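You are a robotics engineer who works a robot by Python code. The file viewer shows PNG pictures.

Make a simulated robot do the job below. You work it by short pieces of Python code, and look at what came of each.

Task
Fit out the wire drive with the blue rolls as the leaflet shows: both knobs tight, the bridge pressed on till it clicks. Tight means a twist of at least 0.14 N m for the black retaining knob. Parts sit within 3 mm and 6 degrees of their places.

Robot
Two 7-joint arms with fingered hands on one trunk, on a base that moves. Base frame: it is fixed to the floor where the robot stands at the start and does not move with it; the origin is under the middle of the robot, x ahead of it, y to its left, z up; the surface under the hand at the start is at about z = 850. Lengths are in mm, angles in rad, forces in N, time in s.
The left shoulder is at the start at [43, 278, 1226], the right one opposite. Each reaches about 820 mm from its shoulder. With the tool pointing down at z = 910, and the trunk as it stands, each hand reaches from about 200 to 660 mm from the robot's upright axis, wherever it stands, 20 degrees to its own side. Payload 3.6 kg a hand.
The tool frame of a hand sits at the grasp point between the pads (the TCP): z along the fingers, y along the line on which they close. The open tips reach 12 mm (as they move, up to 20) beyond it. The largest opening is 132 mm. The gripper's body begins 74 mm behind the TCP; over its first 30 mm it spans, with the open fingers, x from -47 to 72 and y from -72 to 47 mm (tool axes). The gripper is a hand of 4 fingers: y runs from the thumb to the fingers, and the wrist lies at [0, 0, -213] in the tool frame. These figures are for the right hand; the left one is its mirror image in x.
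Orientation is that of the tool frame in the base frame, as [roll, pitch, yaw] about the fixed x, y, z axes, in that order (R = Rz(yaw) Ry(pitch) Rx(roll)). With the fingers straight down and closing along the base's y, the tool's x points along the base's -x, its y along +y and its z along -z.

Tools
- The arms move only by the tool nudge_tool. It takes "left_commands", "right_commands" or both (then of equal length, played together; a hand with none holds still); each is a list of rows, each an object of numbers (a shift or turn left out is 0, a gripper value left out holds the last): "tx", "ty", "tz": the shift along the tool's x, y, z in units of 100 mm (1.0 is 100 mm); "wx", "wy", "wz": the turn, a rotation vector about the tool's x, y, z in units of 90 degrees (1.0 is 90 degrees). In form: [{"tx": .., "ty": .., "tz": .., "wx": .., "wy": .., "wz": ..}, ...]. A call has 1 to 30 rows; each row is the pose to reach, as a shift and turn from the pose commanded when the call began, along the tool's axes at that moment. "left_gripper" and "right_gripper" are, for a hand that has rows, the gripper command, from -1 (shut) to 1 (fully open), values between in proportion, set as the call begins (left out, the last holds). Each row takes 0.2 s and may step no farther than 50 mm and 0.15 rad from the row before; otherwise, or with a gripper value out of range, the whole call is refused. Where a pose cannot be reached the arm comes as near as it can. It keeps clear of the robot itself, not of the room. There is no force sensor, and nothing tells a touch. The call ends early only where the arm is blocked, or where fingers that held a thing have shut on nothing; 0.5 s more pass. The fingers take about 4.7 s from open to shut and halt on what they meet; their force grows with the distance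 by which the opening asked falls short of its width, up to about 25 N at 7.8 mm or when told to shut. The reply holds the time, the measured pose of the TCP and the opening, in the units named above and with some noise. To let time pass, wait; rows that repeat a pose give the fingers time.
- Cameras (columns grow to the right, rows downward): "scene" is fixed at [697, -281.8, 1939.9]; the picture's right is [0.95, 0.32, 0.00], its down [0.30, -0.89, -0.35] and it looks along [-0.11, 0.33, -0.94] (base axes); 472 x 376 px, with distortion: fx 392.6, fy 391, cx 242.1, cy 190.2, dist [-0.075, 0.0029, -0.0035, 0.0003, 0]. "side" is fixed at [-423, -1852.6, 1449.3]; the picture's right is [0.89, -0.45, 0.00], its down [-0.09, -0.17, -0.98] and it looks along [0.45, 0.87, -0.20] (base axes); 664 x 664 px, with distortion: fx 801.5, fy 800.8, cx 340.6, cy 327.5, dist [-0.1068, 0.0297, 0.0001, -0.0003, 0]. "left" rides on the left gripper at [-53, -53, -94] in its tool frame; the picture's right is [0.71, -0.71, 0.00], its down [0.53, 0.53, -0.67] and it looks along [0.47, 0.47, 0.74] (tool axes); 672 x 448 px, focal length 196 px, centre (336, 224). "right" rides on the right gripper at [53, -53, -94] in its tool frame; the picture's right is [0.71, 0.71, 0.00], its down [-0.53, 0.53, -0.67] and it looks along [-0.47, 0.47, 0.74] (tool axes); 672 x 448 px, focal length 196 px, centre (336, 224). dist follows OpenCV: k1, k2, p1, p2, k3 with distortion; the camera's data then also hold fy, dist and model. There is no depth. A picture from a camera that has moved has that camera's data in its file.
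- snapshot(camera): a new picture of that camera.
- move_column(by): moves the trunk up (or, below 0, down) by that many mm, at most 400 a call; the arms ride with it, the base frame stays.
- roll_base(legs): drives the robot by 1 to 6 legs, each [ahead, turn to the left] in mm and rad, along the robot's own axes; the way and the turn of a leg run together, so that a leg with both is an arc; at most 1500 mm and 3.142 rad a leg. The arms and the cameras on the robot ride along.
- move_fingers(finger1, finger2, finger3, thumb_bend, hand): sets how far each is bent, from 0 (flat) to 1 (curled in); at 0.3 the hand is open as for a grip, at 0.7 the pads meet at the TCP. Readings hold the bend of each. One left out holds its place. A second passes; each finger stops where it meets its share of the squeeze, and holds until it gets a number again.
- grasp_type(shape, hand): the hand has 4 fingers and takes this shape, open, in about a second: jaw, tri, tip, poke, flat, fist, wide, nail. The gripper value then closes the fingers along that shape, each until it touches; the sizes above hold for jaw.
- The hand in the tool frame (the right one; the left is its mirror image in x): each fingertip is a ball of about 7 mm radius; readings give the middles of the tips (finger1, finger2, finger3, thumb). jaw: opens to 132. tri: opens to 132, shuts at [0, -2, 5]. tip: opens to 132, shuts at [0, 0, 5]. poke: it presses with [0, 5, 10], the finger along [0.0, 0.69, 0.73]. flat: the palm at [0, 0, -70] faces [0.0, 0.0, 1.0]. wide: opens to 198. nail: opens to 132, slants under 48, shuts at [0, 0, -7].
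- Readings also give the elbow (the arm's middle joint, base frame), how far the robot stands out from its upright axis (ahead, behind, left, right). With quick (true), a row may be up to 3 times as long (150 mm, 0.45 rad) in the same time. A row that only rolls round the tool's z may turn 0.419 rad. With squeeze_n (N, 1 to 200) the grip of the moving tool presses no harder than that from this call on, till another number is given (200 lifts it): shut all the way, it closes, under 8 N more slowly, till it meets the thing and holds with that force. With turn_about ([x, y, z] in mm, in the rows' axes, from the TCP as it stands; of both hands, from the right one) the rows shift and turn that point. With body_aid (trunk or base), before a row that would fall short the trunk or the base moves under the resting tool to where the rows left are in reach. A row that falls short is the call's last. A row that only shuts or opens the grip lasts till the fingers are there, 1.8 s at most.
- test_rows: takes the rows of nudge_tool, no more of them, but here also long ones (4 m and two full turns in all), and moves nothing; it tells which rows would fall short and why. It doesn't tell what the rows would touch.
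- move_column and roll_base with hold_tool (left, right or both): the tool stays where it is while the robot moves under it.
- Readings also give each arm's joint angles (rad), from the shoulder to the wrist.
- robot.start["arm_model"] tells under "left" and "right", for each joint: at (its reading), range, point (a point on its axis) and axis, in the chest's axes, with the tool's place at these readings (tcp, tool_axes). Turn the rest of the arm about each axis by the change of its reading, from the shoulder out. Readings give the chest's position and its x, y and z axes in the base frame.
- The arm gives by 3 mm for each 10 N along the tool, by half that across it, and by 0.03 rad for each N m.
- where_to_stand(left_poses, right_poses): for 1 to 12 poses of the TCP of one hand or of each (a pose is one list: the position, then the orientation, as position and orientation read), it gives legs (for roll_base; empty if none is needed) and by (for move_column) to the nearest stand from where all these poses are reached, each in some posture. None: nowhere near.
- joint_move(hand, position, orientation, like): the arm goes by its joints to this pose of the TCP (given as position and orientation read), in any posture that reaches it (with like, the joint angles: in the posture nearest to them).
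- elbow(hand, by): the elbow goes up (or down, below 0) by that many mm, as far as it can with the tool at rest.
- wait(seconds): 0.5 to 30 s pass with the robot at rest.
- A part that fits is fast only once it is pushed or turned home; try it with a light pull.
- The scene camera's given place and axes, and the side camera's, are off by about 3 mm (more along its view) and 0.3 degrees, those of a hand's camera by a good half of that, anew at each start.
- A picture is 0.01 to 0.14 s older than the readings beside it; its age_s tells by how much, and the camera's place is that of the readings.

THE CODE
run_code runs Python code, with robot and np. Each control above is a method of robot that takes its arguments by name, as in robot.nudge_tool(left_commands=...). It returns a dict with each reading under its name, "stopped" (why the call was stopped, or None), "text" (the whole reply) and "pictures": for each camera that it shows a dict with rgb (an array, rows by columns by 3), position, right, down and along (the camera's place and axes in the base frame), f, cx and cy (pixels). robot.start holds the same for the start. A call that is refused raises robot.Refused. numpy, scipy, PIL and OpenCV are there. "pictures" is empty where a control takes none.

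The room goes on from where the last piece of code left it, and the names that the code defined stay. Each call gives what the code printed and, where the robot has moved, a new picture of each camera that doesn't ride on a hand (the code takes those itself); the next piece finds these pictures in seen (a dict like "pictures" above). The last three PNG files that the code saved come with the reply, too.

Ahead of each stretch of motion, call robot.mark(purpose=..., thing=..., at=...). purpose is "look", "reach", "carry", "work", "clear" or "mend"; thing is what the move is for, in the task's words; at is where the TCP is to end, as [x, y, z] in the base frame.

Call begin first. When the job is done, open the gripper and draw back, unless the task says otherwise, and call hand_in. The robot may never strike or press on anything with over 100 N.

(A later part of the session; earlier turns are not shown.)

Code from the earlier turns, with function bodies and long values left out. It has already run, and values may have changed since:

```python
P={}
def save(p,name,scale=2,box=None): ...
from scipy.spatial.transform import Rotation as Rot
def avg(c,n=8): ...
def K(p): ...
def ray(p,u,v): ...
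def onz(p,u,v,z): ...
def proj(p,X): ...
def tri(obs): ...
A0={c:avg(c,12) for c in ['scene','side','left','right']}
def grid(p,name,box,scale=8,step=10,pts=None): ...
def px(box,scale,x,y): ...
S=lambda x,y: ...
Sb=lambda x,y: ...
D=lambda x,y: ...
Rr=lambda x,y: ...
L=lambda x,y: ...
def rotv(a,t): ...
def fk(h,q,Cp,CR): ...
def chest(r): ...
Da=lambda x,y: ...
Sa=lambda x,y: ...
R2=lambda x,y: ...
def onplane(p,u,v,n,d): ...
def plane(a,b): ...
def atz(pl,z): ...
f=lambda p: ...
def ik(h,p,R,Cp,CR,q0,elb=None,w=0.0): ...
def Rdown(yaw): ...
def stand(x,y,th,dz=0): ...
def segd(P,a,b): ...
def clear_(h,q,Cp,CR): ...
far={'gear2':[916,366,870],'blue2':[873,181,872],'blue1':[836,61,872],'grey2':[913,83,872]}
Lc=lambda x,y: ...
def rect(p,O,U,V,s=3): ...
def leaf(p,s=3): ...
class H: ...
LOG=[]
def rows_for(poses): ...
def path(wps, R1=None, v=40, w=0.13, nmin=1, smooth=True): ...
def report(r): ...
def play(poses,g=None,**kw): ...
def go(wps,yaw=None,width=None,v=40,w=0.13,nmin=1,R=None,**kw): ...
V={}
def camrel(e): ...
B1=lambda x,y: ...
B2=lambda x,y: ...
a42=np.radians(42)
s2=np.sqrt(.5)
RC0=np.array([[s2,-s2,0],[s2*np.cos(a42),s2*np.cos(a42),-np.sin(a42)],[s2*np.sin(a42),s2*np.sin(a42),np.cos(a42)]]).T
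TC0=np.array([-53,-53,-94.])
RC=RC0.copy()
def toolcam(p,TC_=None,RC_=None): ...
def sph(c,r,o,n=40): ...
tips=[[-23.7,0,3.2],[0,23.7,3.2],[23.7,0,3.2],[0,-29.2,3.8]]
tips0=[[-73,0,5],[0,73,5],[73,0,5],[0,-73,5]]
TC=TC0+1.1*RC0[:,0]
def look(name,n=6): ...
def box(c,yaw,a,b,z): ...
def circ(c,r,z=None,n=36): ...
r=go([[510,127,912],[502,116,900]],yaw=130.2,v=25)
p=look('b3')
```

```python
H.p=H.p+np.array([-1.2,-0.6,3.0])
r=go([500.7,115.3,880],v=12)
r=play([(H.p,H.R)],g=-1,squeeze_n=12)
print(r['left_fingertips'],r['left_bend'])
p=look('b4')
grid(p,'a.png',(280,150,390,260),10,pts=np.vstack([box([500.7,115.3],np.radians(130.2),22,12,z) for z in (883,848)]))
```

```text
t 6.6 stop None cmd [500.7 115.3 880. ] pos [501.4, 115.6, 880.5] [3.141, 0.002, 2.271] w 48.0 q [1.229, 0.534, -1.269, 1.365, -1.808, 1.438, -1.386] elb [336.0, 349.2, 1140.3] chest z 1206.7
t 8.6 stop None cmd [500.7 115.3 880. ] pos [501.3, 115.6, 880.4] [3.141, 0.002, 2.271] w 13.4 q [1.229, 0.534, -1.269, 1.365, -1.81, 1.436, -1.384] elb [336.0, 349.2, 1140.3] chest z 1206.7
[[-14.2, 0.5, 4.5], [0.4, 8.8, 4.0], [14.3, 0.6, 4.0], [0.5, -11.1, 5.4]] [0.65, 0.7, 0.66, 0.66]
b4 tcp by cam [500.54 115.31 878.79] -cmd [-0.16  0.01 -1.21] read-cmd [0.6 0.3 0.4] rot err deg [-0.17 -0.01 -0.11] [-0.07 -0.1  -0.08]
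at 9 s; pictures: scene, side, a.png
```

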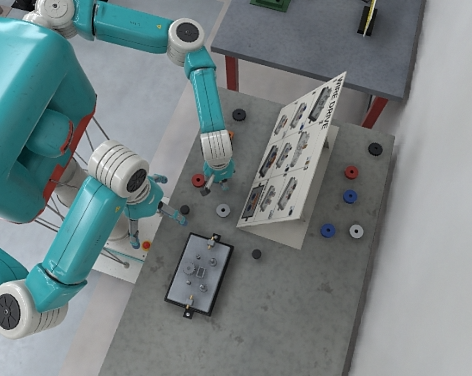

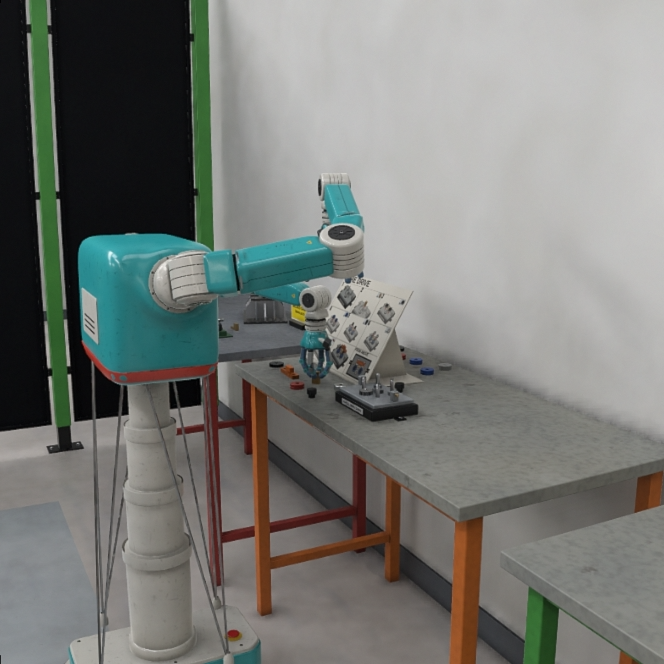

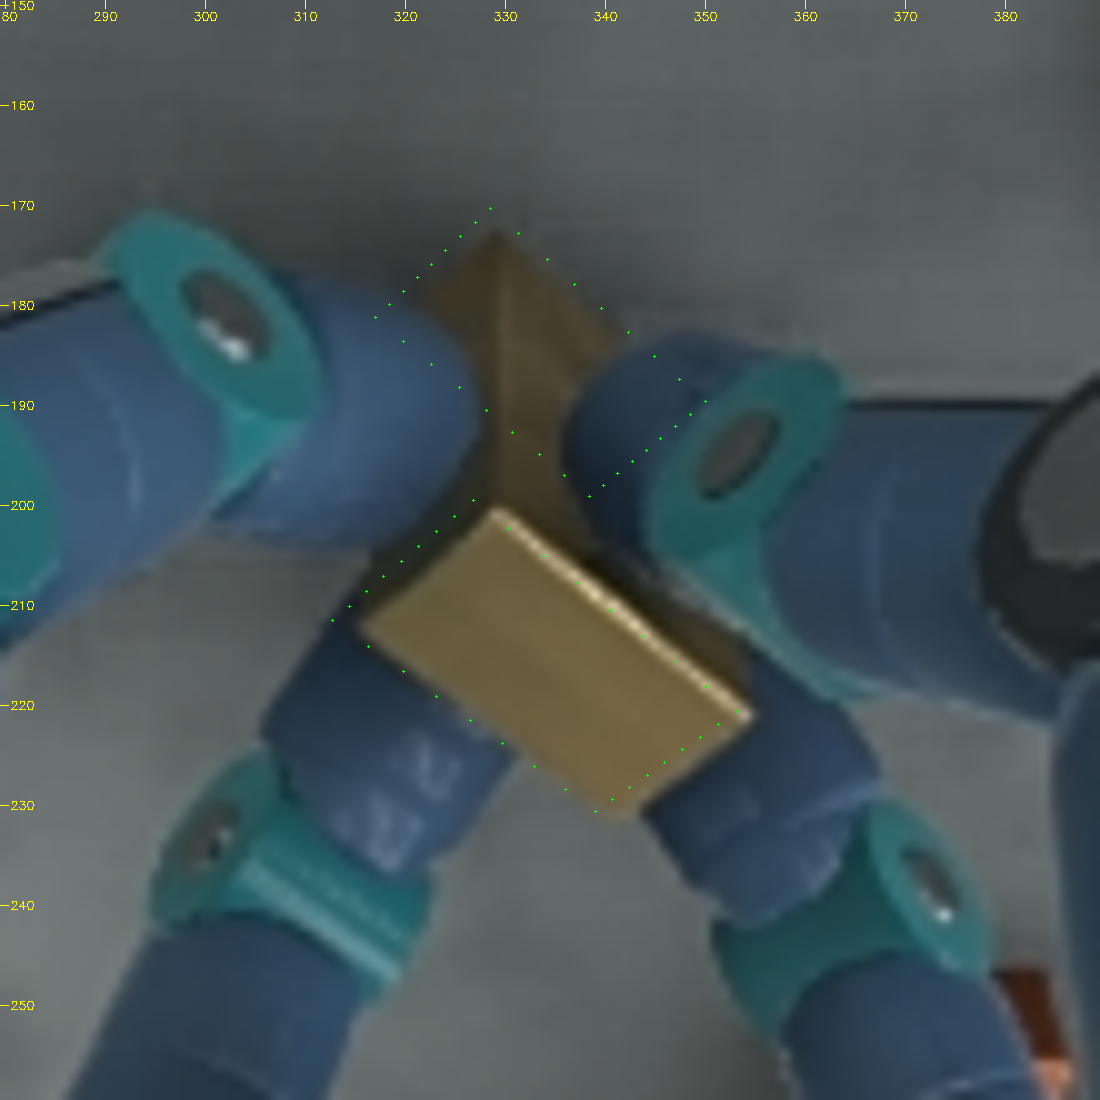

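```python
for sd in [(170,0,-0.95,0),(170,0,-0.95,30),(170,65,-1.0,0),(170,65,-1.0,50)]:
    C=stand(*sd); print(sd)
    for n in ['gear2','blue1']:
        p=np.array(far[n],float)+[0,8,0]; out=[]
        for dy in (-400,-200,0,200,400):
            q,e=ik('left',p,Rdown(np.pi),*C,np.array([1.2,1.5,-2.3,1.2,-0.5,0.7,-1]),elb=p+[-200,dy-50,700],w=0.01)
            out.append(f"e{e:.0f} c{clear_('left',q,*C):.0f} {np.round(fk('left',q,*C)[2][3])}")
        print('  ',n,*out)
C=stand(170,65,-0.26)
for n,p in {'pocket':[540,-160,925],'FL':[520,-125,905],'gear1':[481,354,862],'bridge':[473,236,870]}.items():
    for yaw in (90,135,180):
        q,e=ik('left',np.array(p,float),Rdown(np.radians(yaw)),*C,np.array(H.r['left_joint angles']))
        print(n,yaw,round(e,1),q,fk('left',q,*C)[2][3],clear_('left',q,*C))
```

```text
(170, 0, -0.95, 0)
   gear2 e0 c27 [ 703.  264. 1245.] e0 c27 [ 703.  264. 1245.] e0 c24 [ 695.  280. 1245.] e0 c13 [ 677.  313. 1235.] e0 c6 [ 668.  327. 1225.]
   blue1 e0 c21 [ 712.  205. 1309.] e0 c21 [ 712.  205. 1309.] e0 c21 [ 712.  205. 1309.] e0 c21 [ 712.  205. 1309.] e0 c18 [ 711.  218. 1299.]
(170, 0, -0.95, 30)
   gear2 e0 c30 [ 709.  254. 1246.] e0 c30 [ 709.  254. 1246.] e0 c26 [ 697.  281. 1247.] e0 c16 [ 680.  311. 1238.] e0 c6 [ 668.  328. 1225.]
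   blue1 e0 c25 [ 721.  183. 1325.] e0 c25 [ 721.  183. 1325.] e0 c25 [ 721.  183. 1325.] e0 c25 [ 721.  183. 1325.] e0 c20 [ 717.  219. 1302.]
(170, 65, -1.0, 0)
   gear2 e0 c40 [ 706.  313. 1273.] e0 c40 [ 706.  313. 1273.] e0 c40 [ 706.  313. 1273.] e0 c29 [ 689.  351. 1261.] e0 c18 [ 677.  374. 1246.]
   blue1 e0 c24 [ 726.  214. 1310.] e0 c24 [ 726.  214. 1310.] e0 c24 [ 726.  214. 1310.] e0 c24 [ 726.  214. 1310.] e0 c23 [ 727.  226. 1302.]
(170, 65, -1.0, 50)
   gear2 e0 c48 [ 722.  287. 1280.] e0 c48 [ 722.  287. 1280.] e0 c46 [ 715.  306. 1280.] e0 c33 [ 694.  350. 1268.] e0 c29 [ 689.  359. 1263.]
   blue1 e0 c29 [ 735.  181. 1332.] e0 c29 [ 735.  181. 1332.] e0 c29 [ 735.  181. 1332.] e0 c29 [ 735.  181. 1332.] e0 c26 [ 735.  227. 1306.]
pocket 90 0.0 [ 1.48 -0.07 -1.29  1.01 -1.76  1.49 -1.54] [ 520.82  127.49 1165.8 ] 150.40223186261667
pocket 135 0.0 [ 1.48 -0.07 -1.29  1.01 -1.76  1.49 -0.75] [ 520.8   127.51 1165.69] 150.36773858623764
pocket 180 0.0 [ 1.52 -0.06 -1.36  1.01 -1.68  1.45  0.04] [ 522.51  126.33 1176.95] 152.2830160495443
FL 90 0.0 [ 1.39  0.04 -1.32  1.27 -1.82  1.5  -1.4 ] [ 540.08  162.43 1145.79] 129.23890040288742
FL 135 0.0 [ 1.36  0.03 -1.28  1.27 -1.86  1.53 -0.63] [ 537.77  163.3  1137.11] 126.98456190164171
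FL 180 0.0 [ 1.35  0.03 -1.28  1.27 -1.86  1.54  0.16] [ 537.63  163.37 1136.58] 126.83522085735055
gear1 90 0.0 [ 0.83  1.59 -1.51  2.49 -2.14  1.06 -1.64] [ 438.69  595.52 1228.77] 165.74825459657836
gear1 135 0.0 [ 0.75  1.59 -1.41  2.49 -2.13  1.09 -0.88] [ 433.91  598.54 1222.48] 165.7288186645652
gear1 180 0.0 [ 0.66  1.58 -1.31  2.49 -2.12  1.11 -0.11] [ 428.76  601.55 1215.61] 165.72142779703123
bridge 90 0.0 [ 0.93  1.14 -1.42  2.48 -2.11  1.39 -1.31] [ 521.48  513.36 1150.1 ] 172.6655273750322
bridge 135 0.0 [ 0.91  1.14 -1.4   2.48 -2.11  1.4  -0.53] [ 519.45  514.6  1146.39] 172.59785211505152
bridge 180 0.0 [ 0.77  1.11 -1.24  2.47 -2.12  1.5   0.19] [ 504.    521.54 1119.29] 172.7450305593317
at 9 s; pictures: none, as the robot has not moved
```

```python
poses=path([[500,115,965],[400,-70,1000]],Rdown(np.pi/2),v=35)
n=len(poses); u=np.arange(1,n+1)/n; u=0.7*u+0.3*(3*u*u-2*u**3)
rc=[dict(tx=0.66*a,ty=-2.9*a,tz=0.5*a) for a in u]
t=robot.test_rows(left_commands=rows_for(poses),right_commands=rc); print(n,t['text'],t.keys())
if 'short' not in t['text'] or True:
    pass
```

```text
10 every row is in reach
left fingertips at the last pose, as now bent (base frame): [[401.0, -85.0, 994.0], [410.0, -70.0, 995.0], [401.0, -55.0, 995.0], [390.0, -70.0, 994.0]]
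right fingertips at the last pose, as now bent (base frame): [[306.0, -400.0, 1134.0], [378.0, -328.0, 1134.0], [450.0, -400.0, 1134.0], [378.0, -473.0, 1134.0]] dict_keys(['stopped', 'text', 'every row is in reach', 'left fingertips at the last pose, as now bent (base frame)', 'right fingertips at the last pose, as now bent (base frame)', 'pictures'])
at 9 s; pictures: scene, side
```

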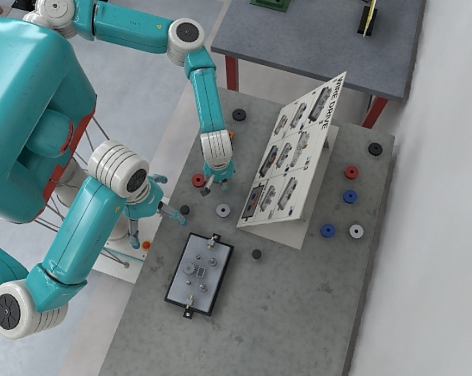

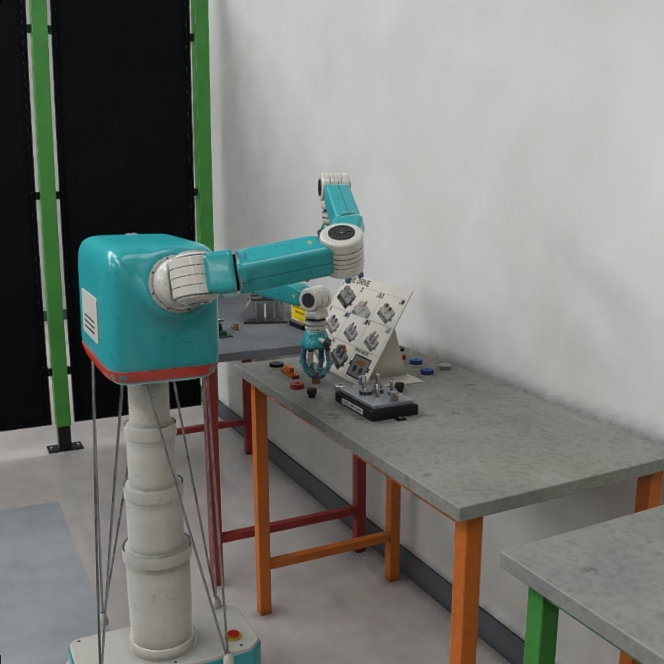

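```python
def sync(r):
    c=robot.snapshot(camera='left')['pictures']['left']
    Rc=np.array([c['right'],c['down'],c['along']]).T; U,_,Vt=np.linalg.svd(Rc); Rt=U@Vt@RC0.T
    R=Rot.from_euler('xyz',r['left_orientation']).as_matrix()
    H.p=0.6*np.array(r['left_position'])+0.4*(c['position']-Rt@TC0); H.R=Rot.from_matrix([R,Rt]).mean().as_matrix()
    report(r); print('base',r['robot x, y, heading'],'right',r['right_position'],r['right_elbow'])
robot.mark(purpose='carry',thing='brass wire guide',at=[540,-160,925])
poses=path([[500,115,965],[390,-70,1000]],Rdown(np.radians(100)),v=35)
n=len(poses); u=np.arange(1,n+1)/n; u=0.7*u+0.3*(3*u*u-2*u**3)
rc=[dict(tx=0.66*a,ty=-2.9*a,tz=0.5*a) for a in u]
r=play(poses,right_commands=rc)
print(r['right_position'],r['right_elbow'])
p=look('b5')
if r['stopped'] is None and r['left_width']>8:
    r=robot.roll_base(legs=[[0,0.37],[181,0],[0,-0.545]]); sync(r); print(r['text'])
    p=look('d1'); save(p,'a.png',2)
```

```text
t 11.8 stop None cmd [ 390.  -70. 1000.] pos [390.9, -69.7, 998.9] [-3.139, 0.005, 1.749] w 13.0 q [1.515, 0.182, -1.203, 1.442, -1.681, 1.628, -1.433] elb [346.8, 219.6, 1198.5] chest z 1208.7
[378.4, -399.9, 1139.7] [142.3, -563.2, 1307.8]
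b5 tcp by cam [388.46 -70.36 997.35] -cmd [-1.54 -0.36 -2.65] read-cmd [ 0.9  0.3 -1.1] rot err deg [-0.37  0.07  0.21] [-0.31  0.1   0.21]
t 16.6 stop None cmd [540.91 -54.11 998.67] pos [541.1, -54.6, 999.5] [-3.141, 0.005, 1.573] w 13.2 q [1.517, 0.18, -1.204, 1.438, -1.679, 1.63, -1.435] elb [548.2, 238.2, 1198.2] chest z 1208.9
base [171.0, 86.4, -0.178] right [471.7, -376.4, 1140.3] [213.4, -495.0, 1303.8]
time_s: 16.6
left_position: [541.1, -54.6, 999.5]
left_orientation: [-3.141, 0.005, 1.573]
left_width: 13.2
left_shape: jaw
left_bend: [0.66, 0.69, 0.66, 0.67]
left_fingertips: [[-15.1, -0.2, 3.9], [-0.7, 9.1, 4.5], [14.7, -0.3, 3.8], [0.5, -11.1, 5.4]]
left_joint angles: [1.517, 0.18, -1.204, 1.438, -1.679, 1.63, -1.435]
left_elbow: [548.2, 238.2, 1198.2]
right_position: [471.7, -376.4, 1140.3]
right_orientation: [-3.141, -0.003, 2.966]
right_width: 131.8
right_shape: jaw
right_bend: [0.3, 0.3, 0.3, 0.3]
right_fingertips: [[72.3, -0.3, 5.5], [1.5, 72.1, 5.0], [-72.1, -0.2, 5.1], [-0.7, -73.1, 4.4]]
right_joint angles: [1.367, 1.63, -1.028, 1.977, 1.897, -1.707, -0.864]
right_elbow: [213.4, -495.0, 1303.8]
trunk travel left (down, up): [-486.0, 190.0]
robot x, y, heading: [171.0, 86.4, -0.178]
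stands out: [458.0, 256.0, 349.0, 635.0]
chest position: [172.5, 81.8, 1208.9]
chest axes: [[0.9848, -0.173, -0.0136], [0.173, 0.9849, 0.0001], [0.0134, -0.0025, 0.9999]]
d1 tcp by cam [540.63 -53.39 997.43] -cmd [-0.28  0.73 -1.24] read-cmd [ 0.19 -0.49  0.83] rot err deg [0.02 0.06 0.  ] [-0.02 -0.06 -0.  ]
at 17 s; pictures: scene, side, a.png
```

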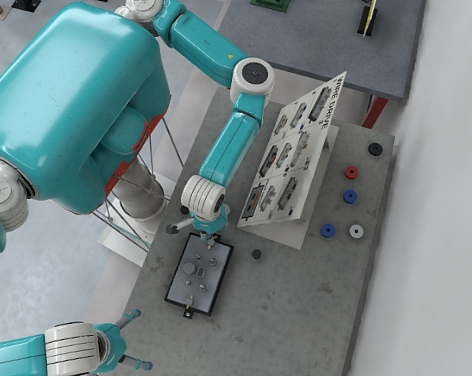

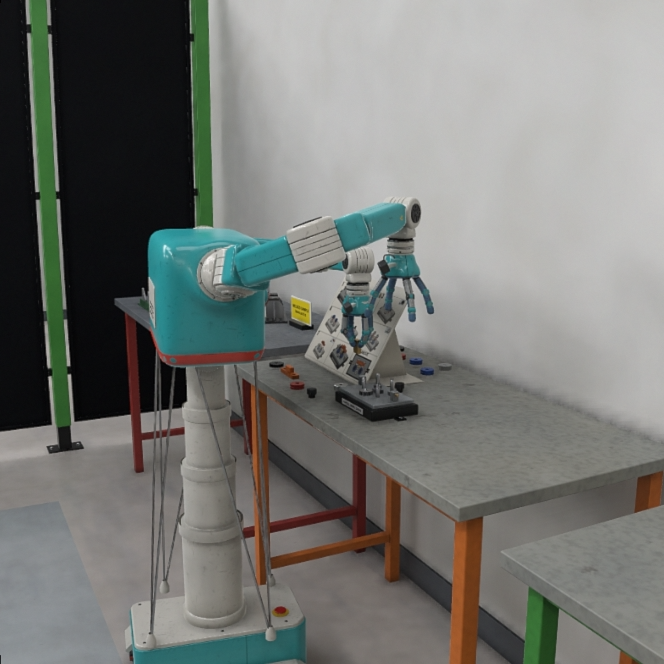

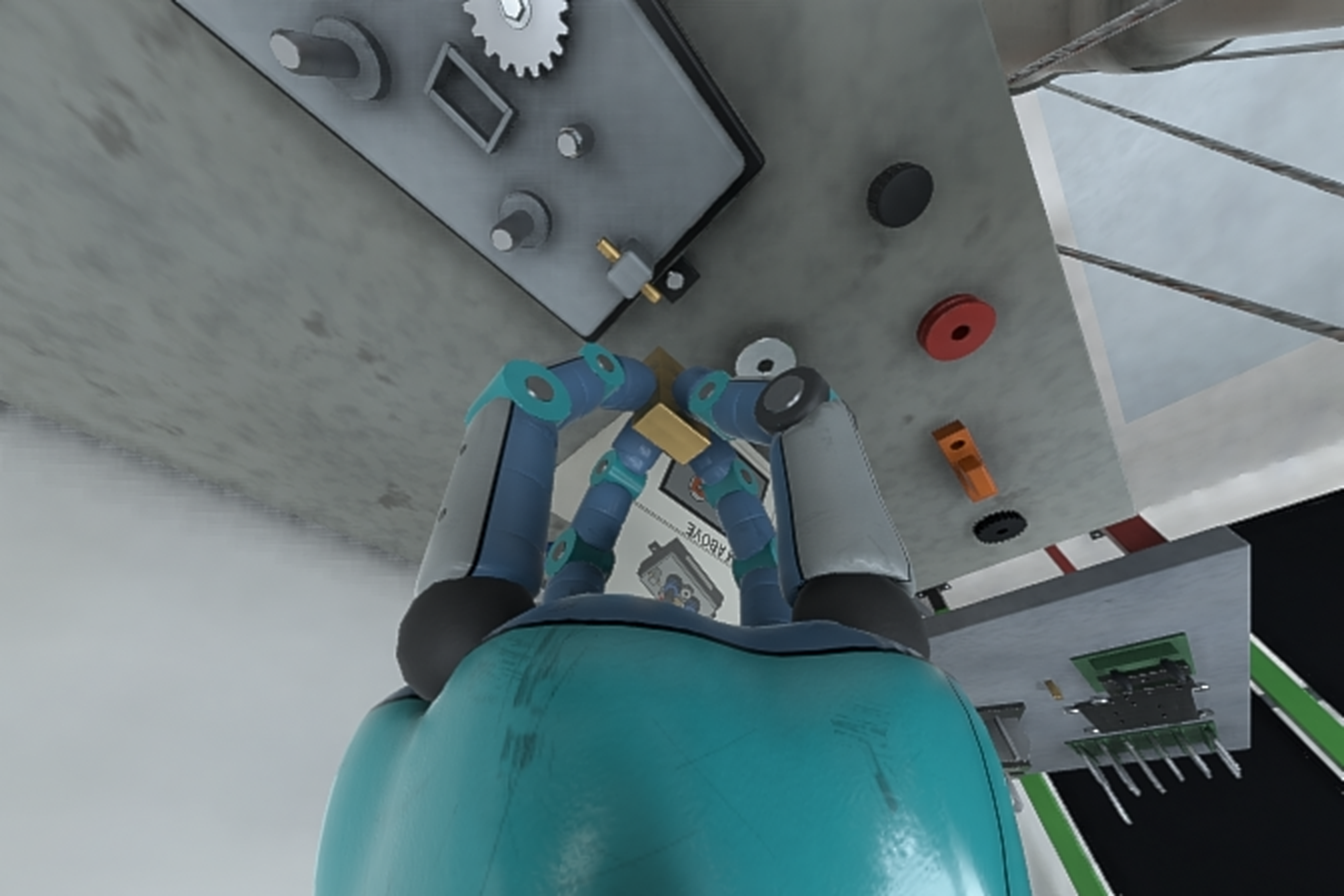

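```python
grid(V['d1'],'a.png',(120,0,400,180),6)
grid(V['d1'],'b.png',(200,10,310,135),12)
print(robot.test_rows(left_commands=rows_for([([540,-160,975],Rdown(np.pi/2)),([540,-160,920],Rdown(np.pi/2))]))['text'])
```

```text
left hand would fall short: row 1, 2 (row 1: the arm would meet the robot's body; short by 39.0 mm and 0.0 rad; no clear posture reaches the last pose from here; it does with the tool turned by [-0.262, 0.0, 0.0] rad about the base axes; with body_aid the robot looks for a place from which the rows are in reach)
left fingertips at the last pose, as now bent (base frame): [[541.0, -175.0, 916.0], [550.0, -160.0, 915.0], [541.0, -145.0, 916.0], [530.0, -160.0, 915.0]]
at 17 s; pictures: scene, side, a.png, b.png
```

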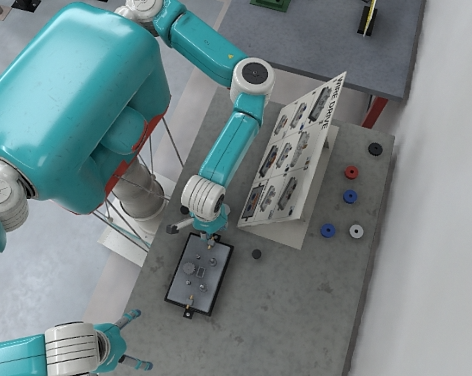

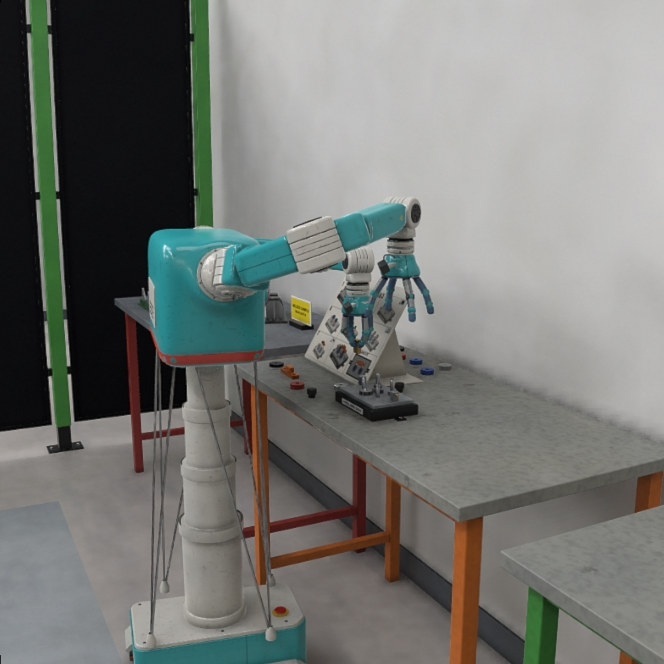

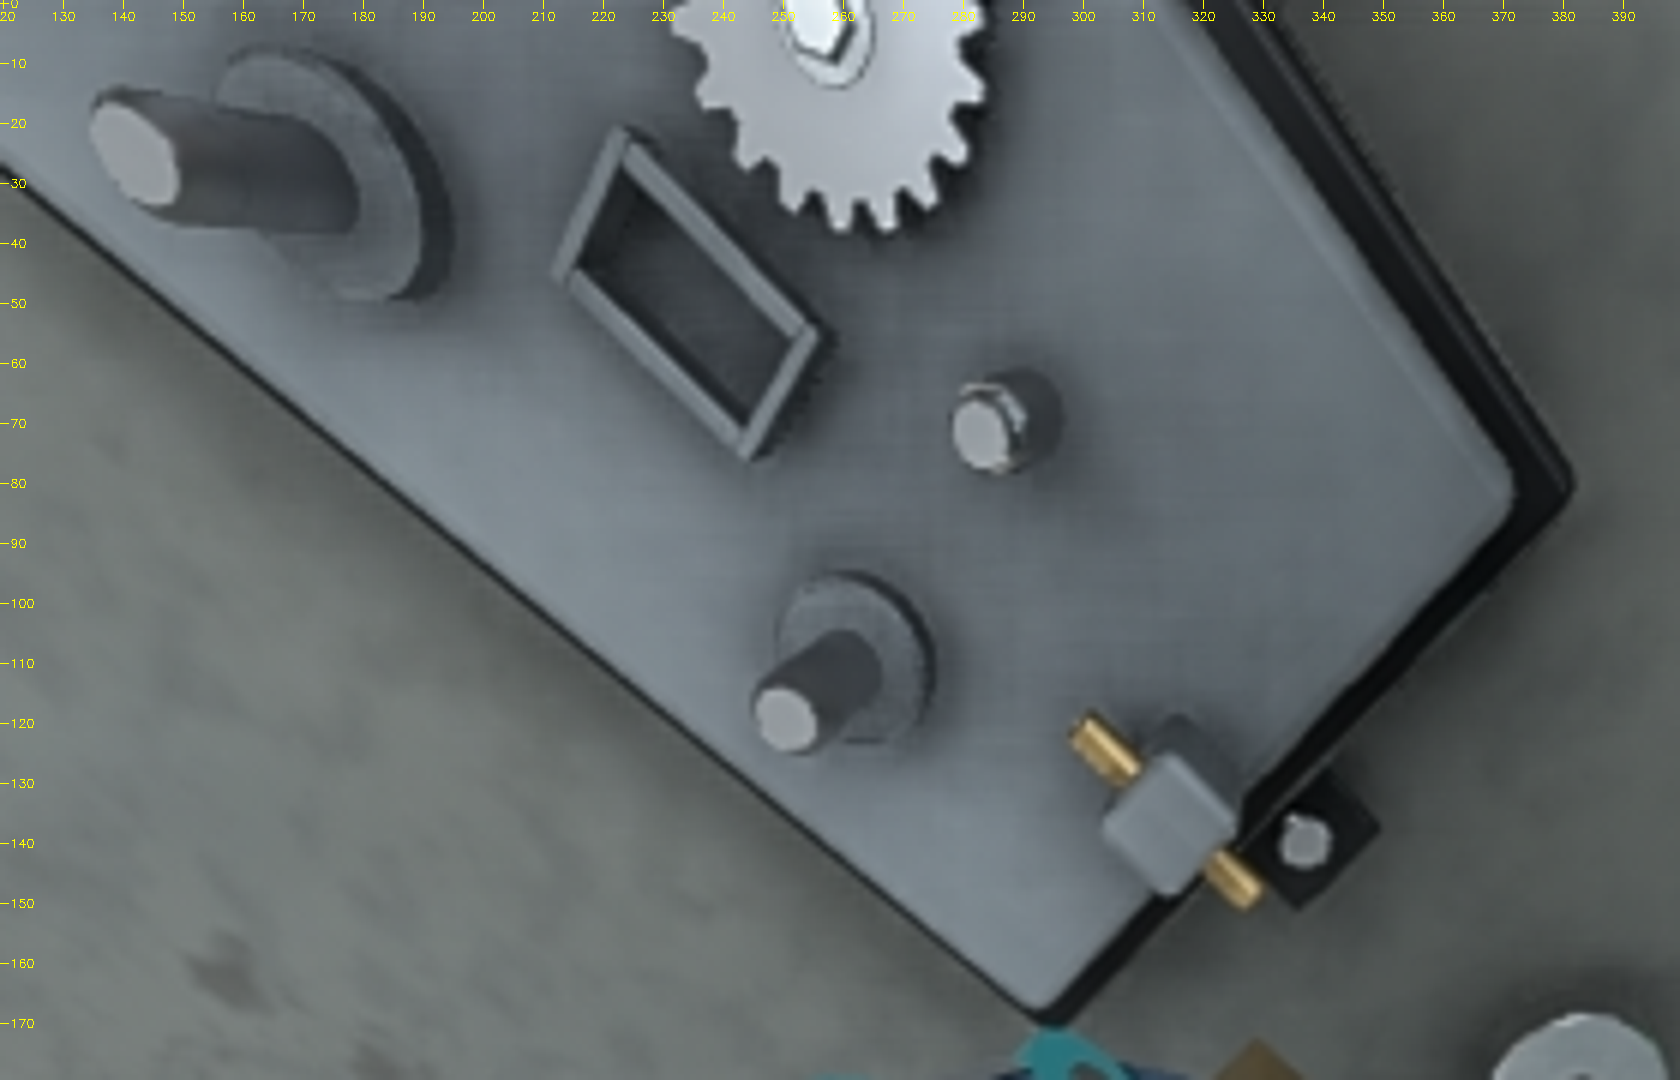

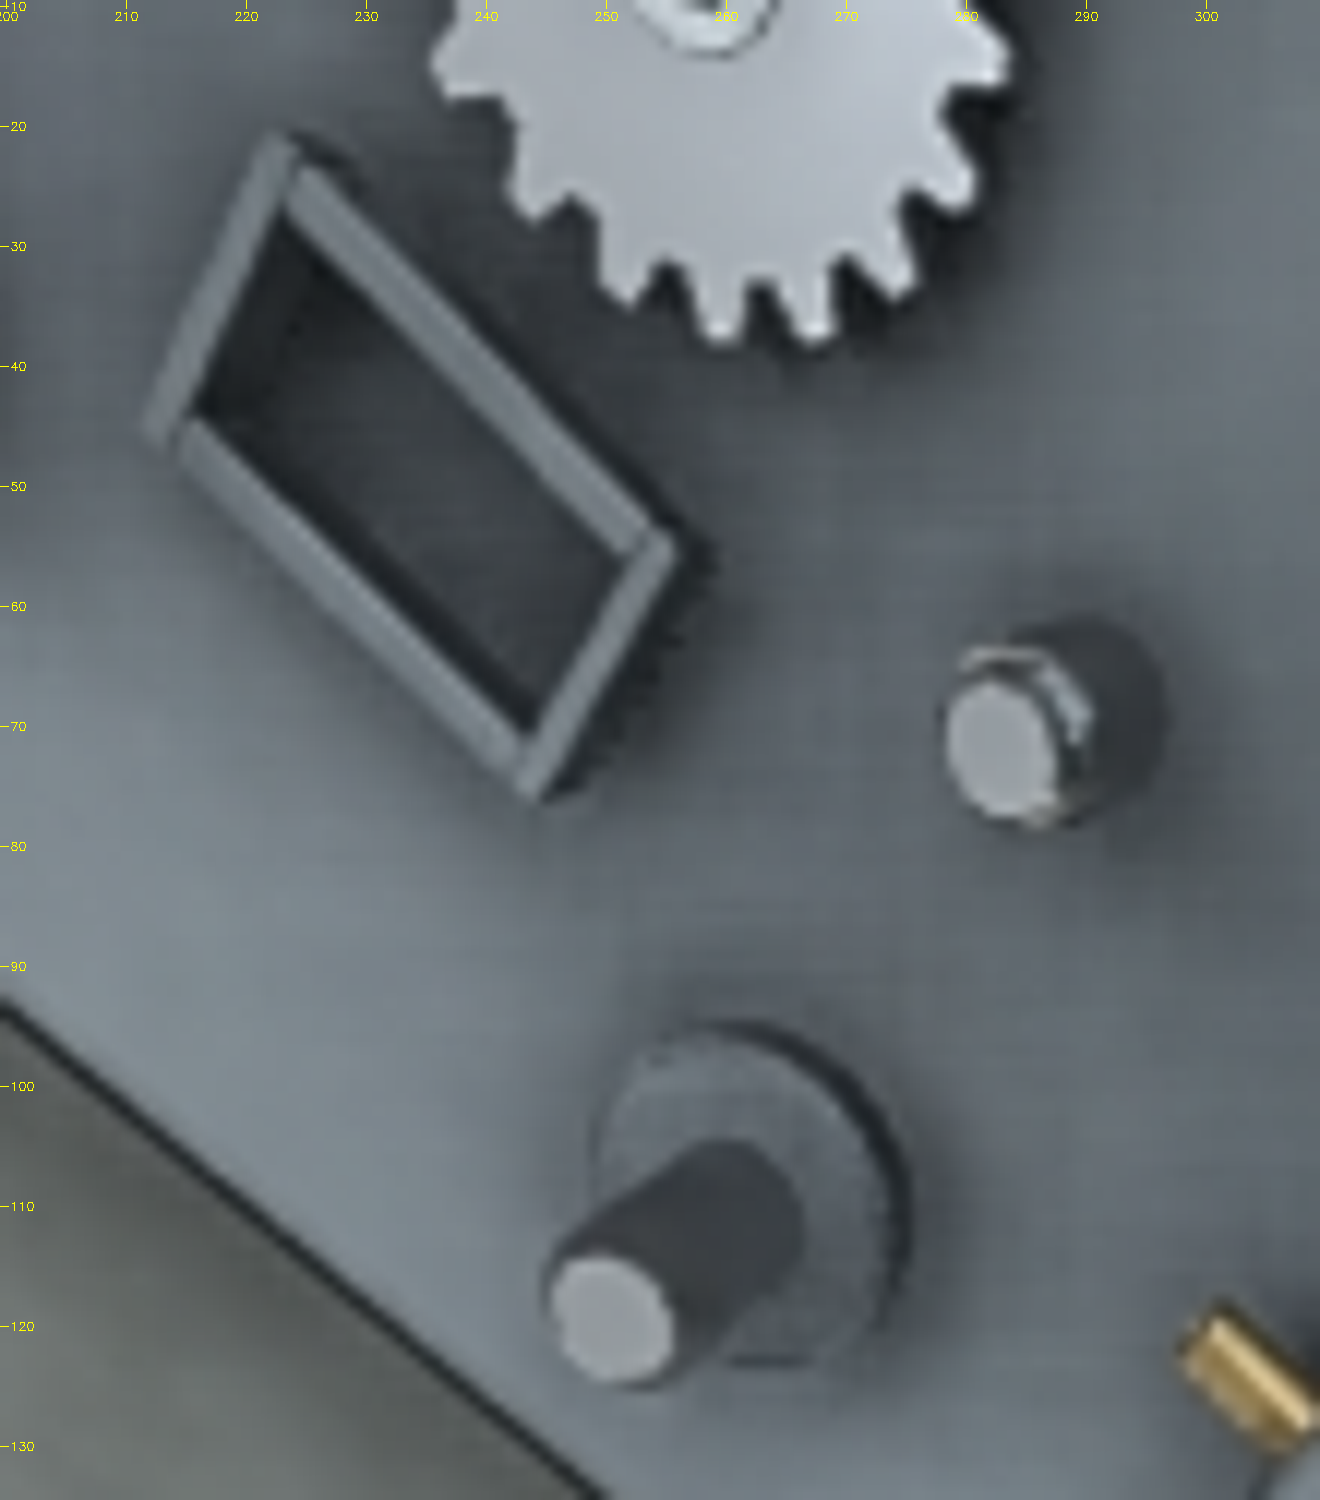

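```python
D1=lambda x,y:(V['d1'],)+px((200,10),12,x,y)
D1a=lambda x,y:(V['d1'],)+px((120,0),6,x,y)
print('FL',tri([D1(1001,749),Rr(606,708)]),'BL',tri([D1(612,1319),Rr(519,812)]),'BR',tri([D1a(135,154),Rr(308,637)]))
print('pocket',np.array([onz(*D1(*xy),898) for xy in [(272,131),(680,545),(533,800),(140,428)]]))
r=robot.roll_base(legs=[[0,-0.17]]); sync(r)
p=look('d2'); grid(p,'a.png',(120,0,450,240),5)
print(robot.test_rows(left_commands=rows_for([([540,-160,975],Rdown(np.pi/2)),([540,-165,915],Rdown(np.pi/2))]))['text'])
```

```text
FL (array([ 522.7 , -123.28,  913.56]), [array([ 0.5, -0.1]), array([-0.2,  0. ])]) BL (array([ 564.83, -123.55,  919.96]), [array([ 0.2, -0.2]), array([-0.1,  0.1])]) BR (array([ 563.2 , -195.97,  923.24]), [array([-0.2,  0.3]), array([ 0.1, -0.1])])
pocket [[ 532.38 -171.02  898.  ]
 [ 531.92 -145.13  898.  ]
 [ 550.29 -145.36  898.  ]
 [ 550.44 -171.2   898.  ]]
t 18.3 stop None cmd [ 513.72 -105.86  999.63] pos [514.2, -105.7, 1000.1] [-3.138, 0.005, 1.406] w 13.2 q [1.517, 0.18, -1.204, 1.44, -1.679, 1.63, -1.433] elb [571.9, 177.9, 1199.8] chest z 1209.0
base [170.2, 89.8, -0.344] right [391.9, -414.4, 1140.2] [117.4, -486.2, 1307.8]
d2 tcp by cam [ 513.01 -106.1   998.93] -cmd [-0.71 -0.24 -0.7 ] read-cmd [0.48 0.16 0.47] rot err deg [ 0.03 -0.07 -0.08] [-0.03  0.07  0.08]
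every row is in reach
left fingertips at the last pose, as now bent (base frame): [[540.0, -180.0, 910.0], [549.0, -165.0, 909.0], [540.0, -150.0, 910.0], [529.0, -165.0, 909.0]]
at 18 s; pictures: scene, side, a.png
```

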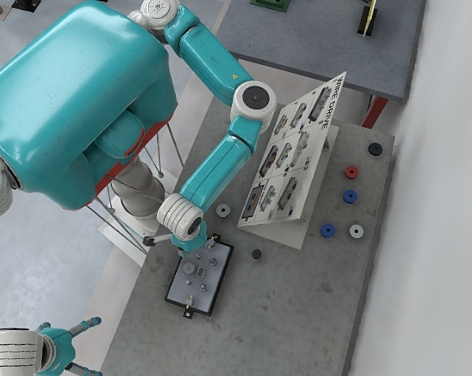

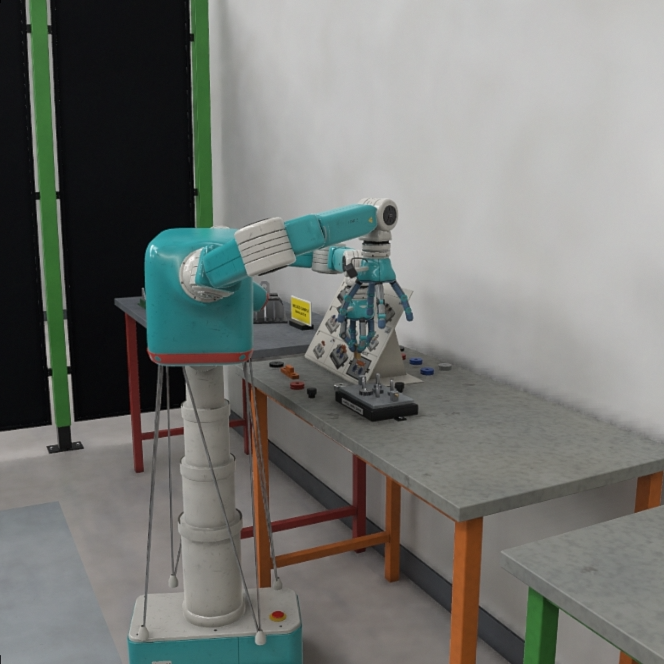

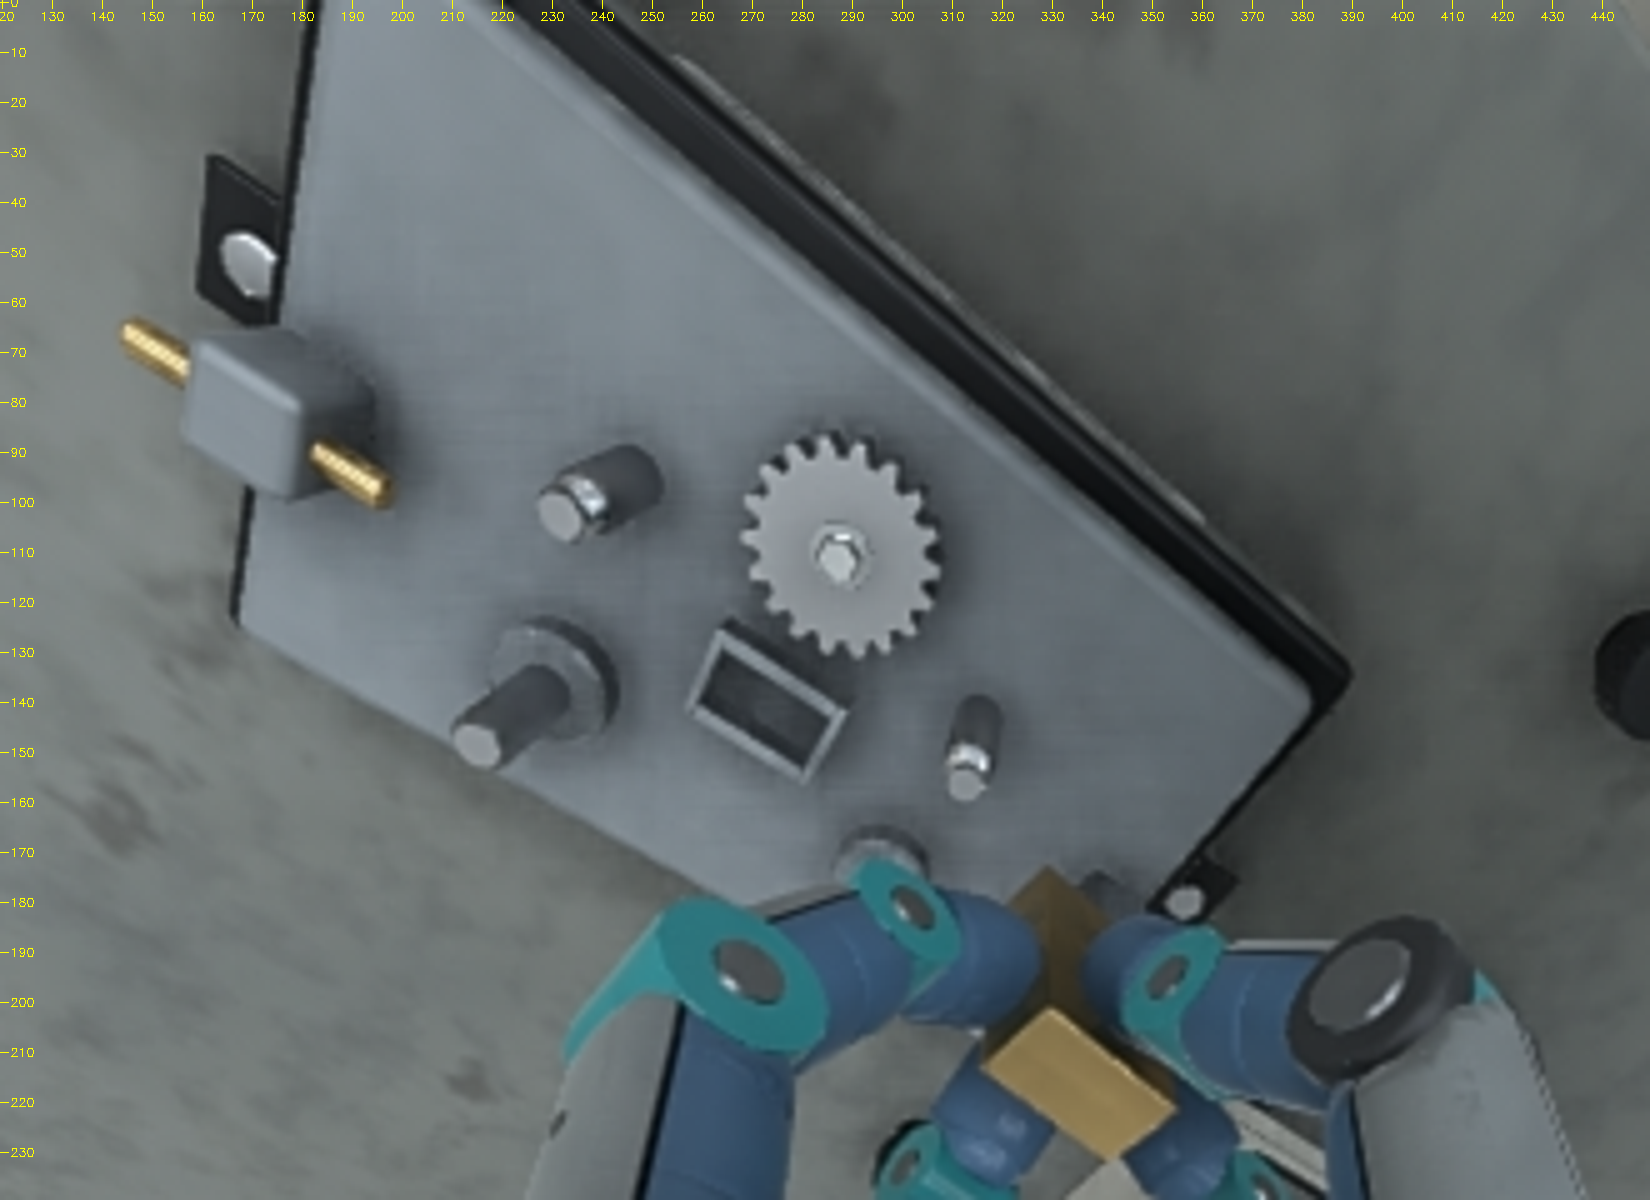

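```python
r=go([[540,-155,975],[542.5,-159.5,945]],yaw=89.5,v=25)
p=look('d3'); grid(p,'a.png',(170,60,500,300),5); grid(p,'b.png',(280,130,400,250),10)
```

```text
t 19.8 stop None cmd [ 542.5 -159.5  945. ] pos [542.7, -161.5, 944.5] [3.139, -0.002, 1.562] w 13.5 q [1.513, -0.028, -1.265, 0.997, -1.731, 1.52, -1.51] elb [532.2, 128.0, 1179.5] chest z 1209.0
d3 tcp by cam [ 542.81 -159.99  944.88] -cmd [ 0.31 -0.49 -0.12] read-cmd [ 0.2 -2.  -0.5] rot err deg [-0.01 -0.2  -0.01] [ 0.11 -0.15 -0.  ]
at 20 s; pictures: scene, side, a.png, b.png
```

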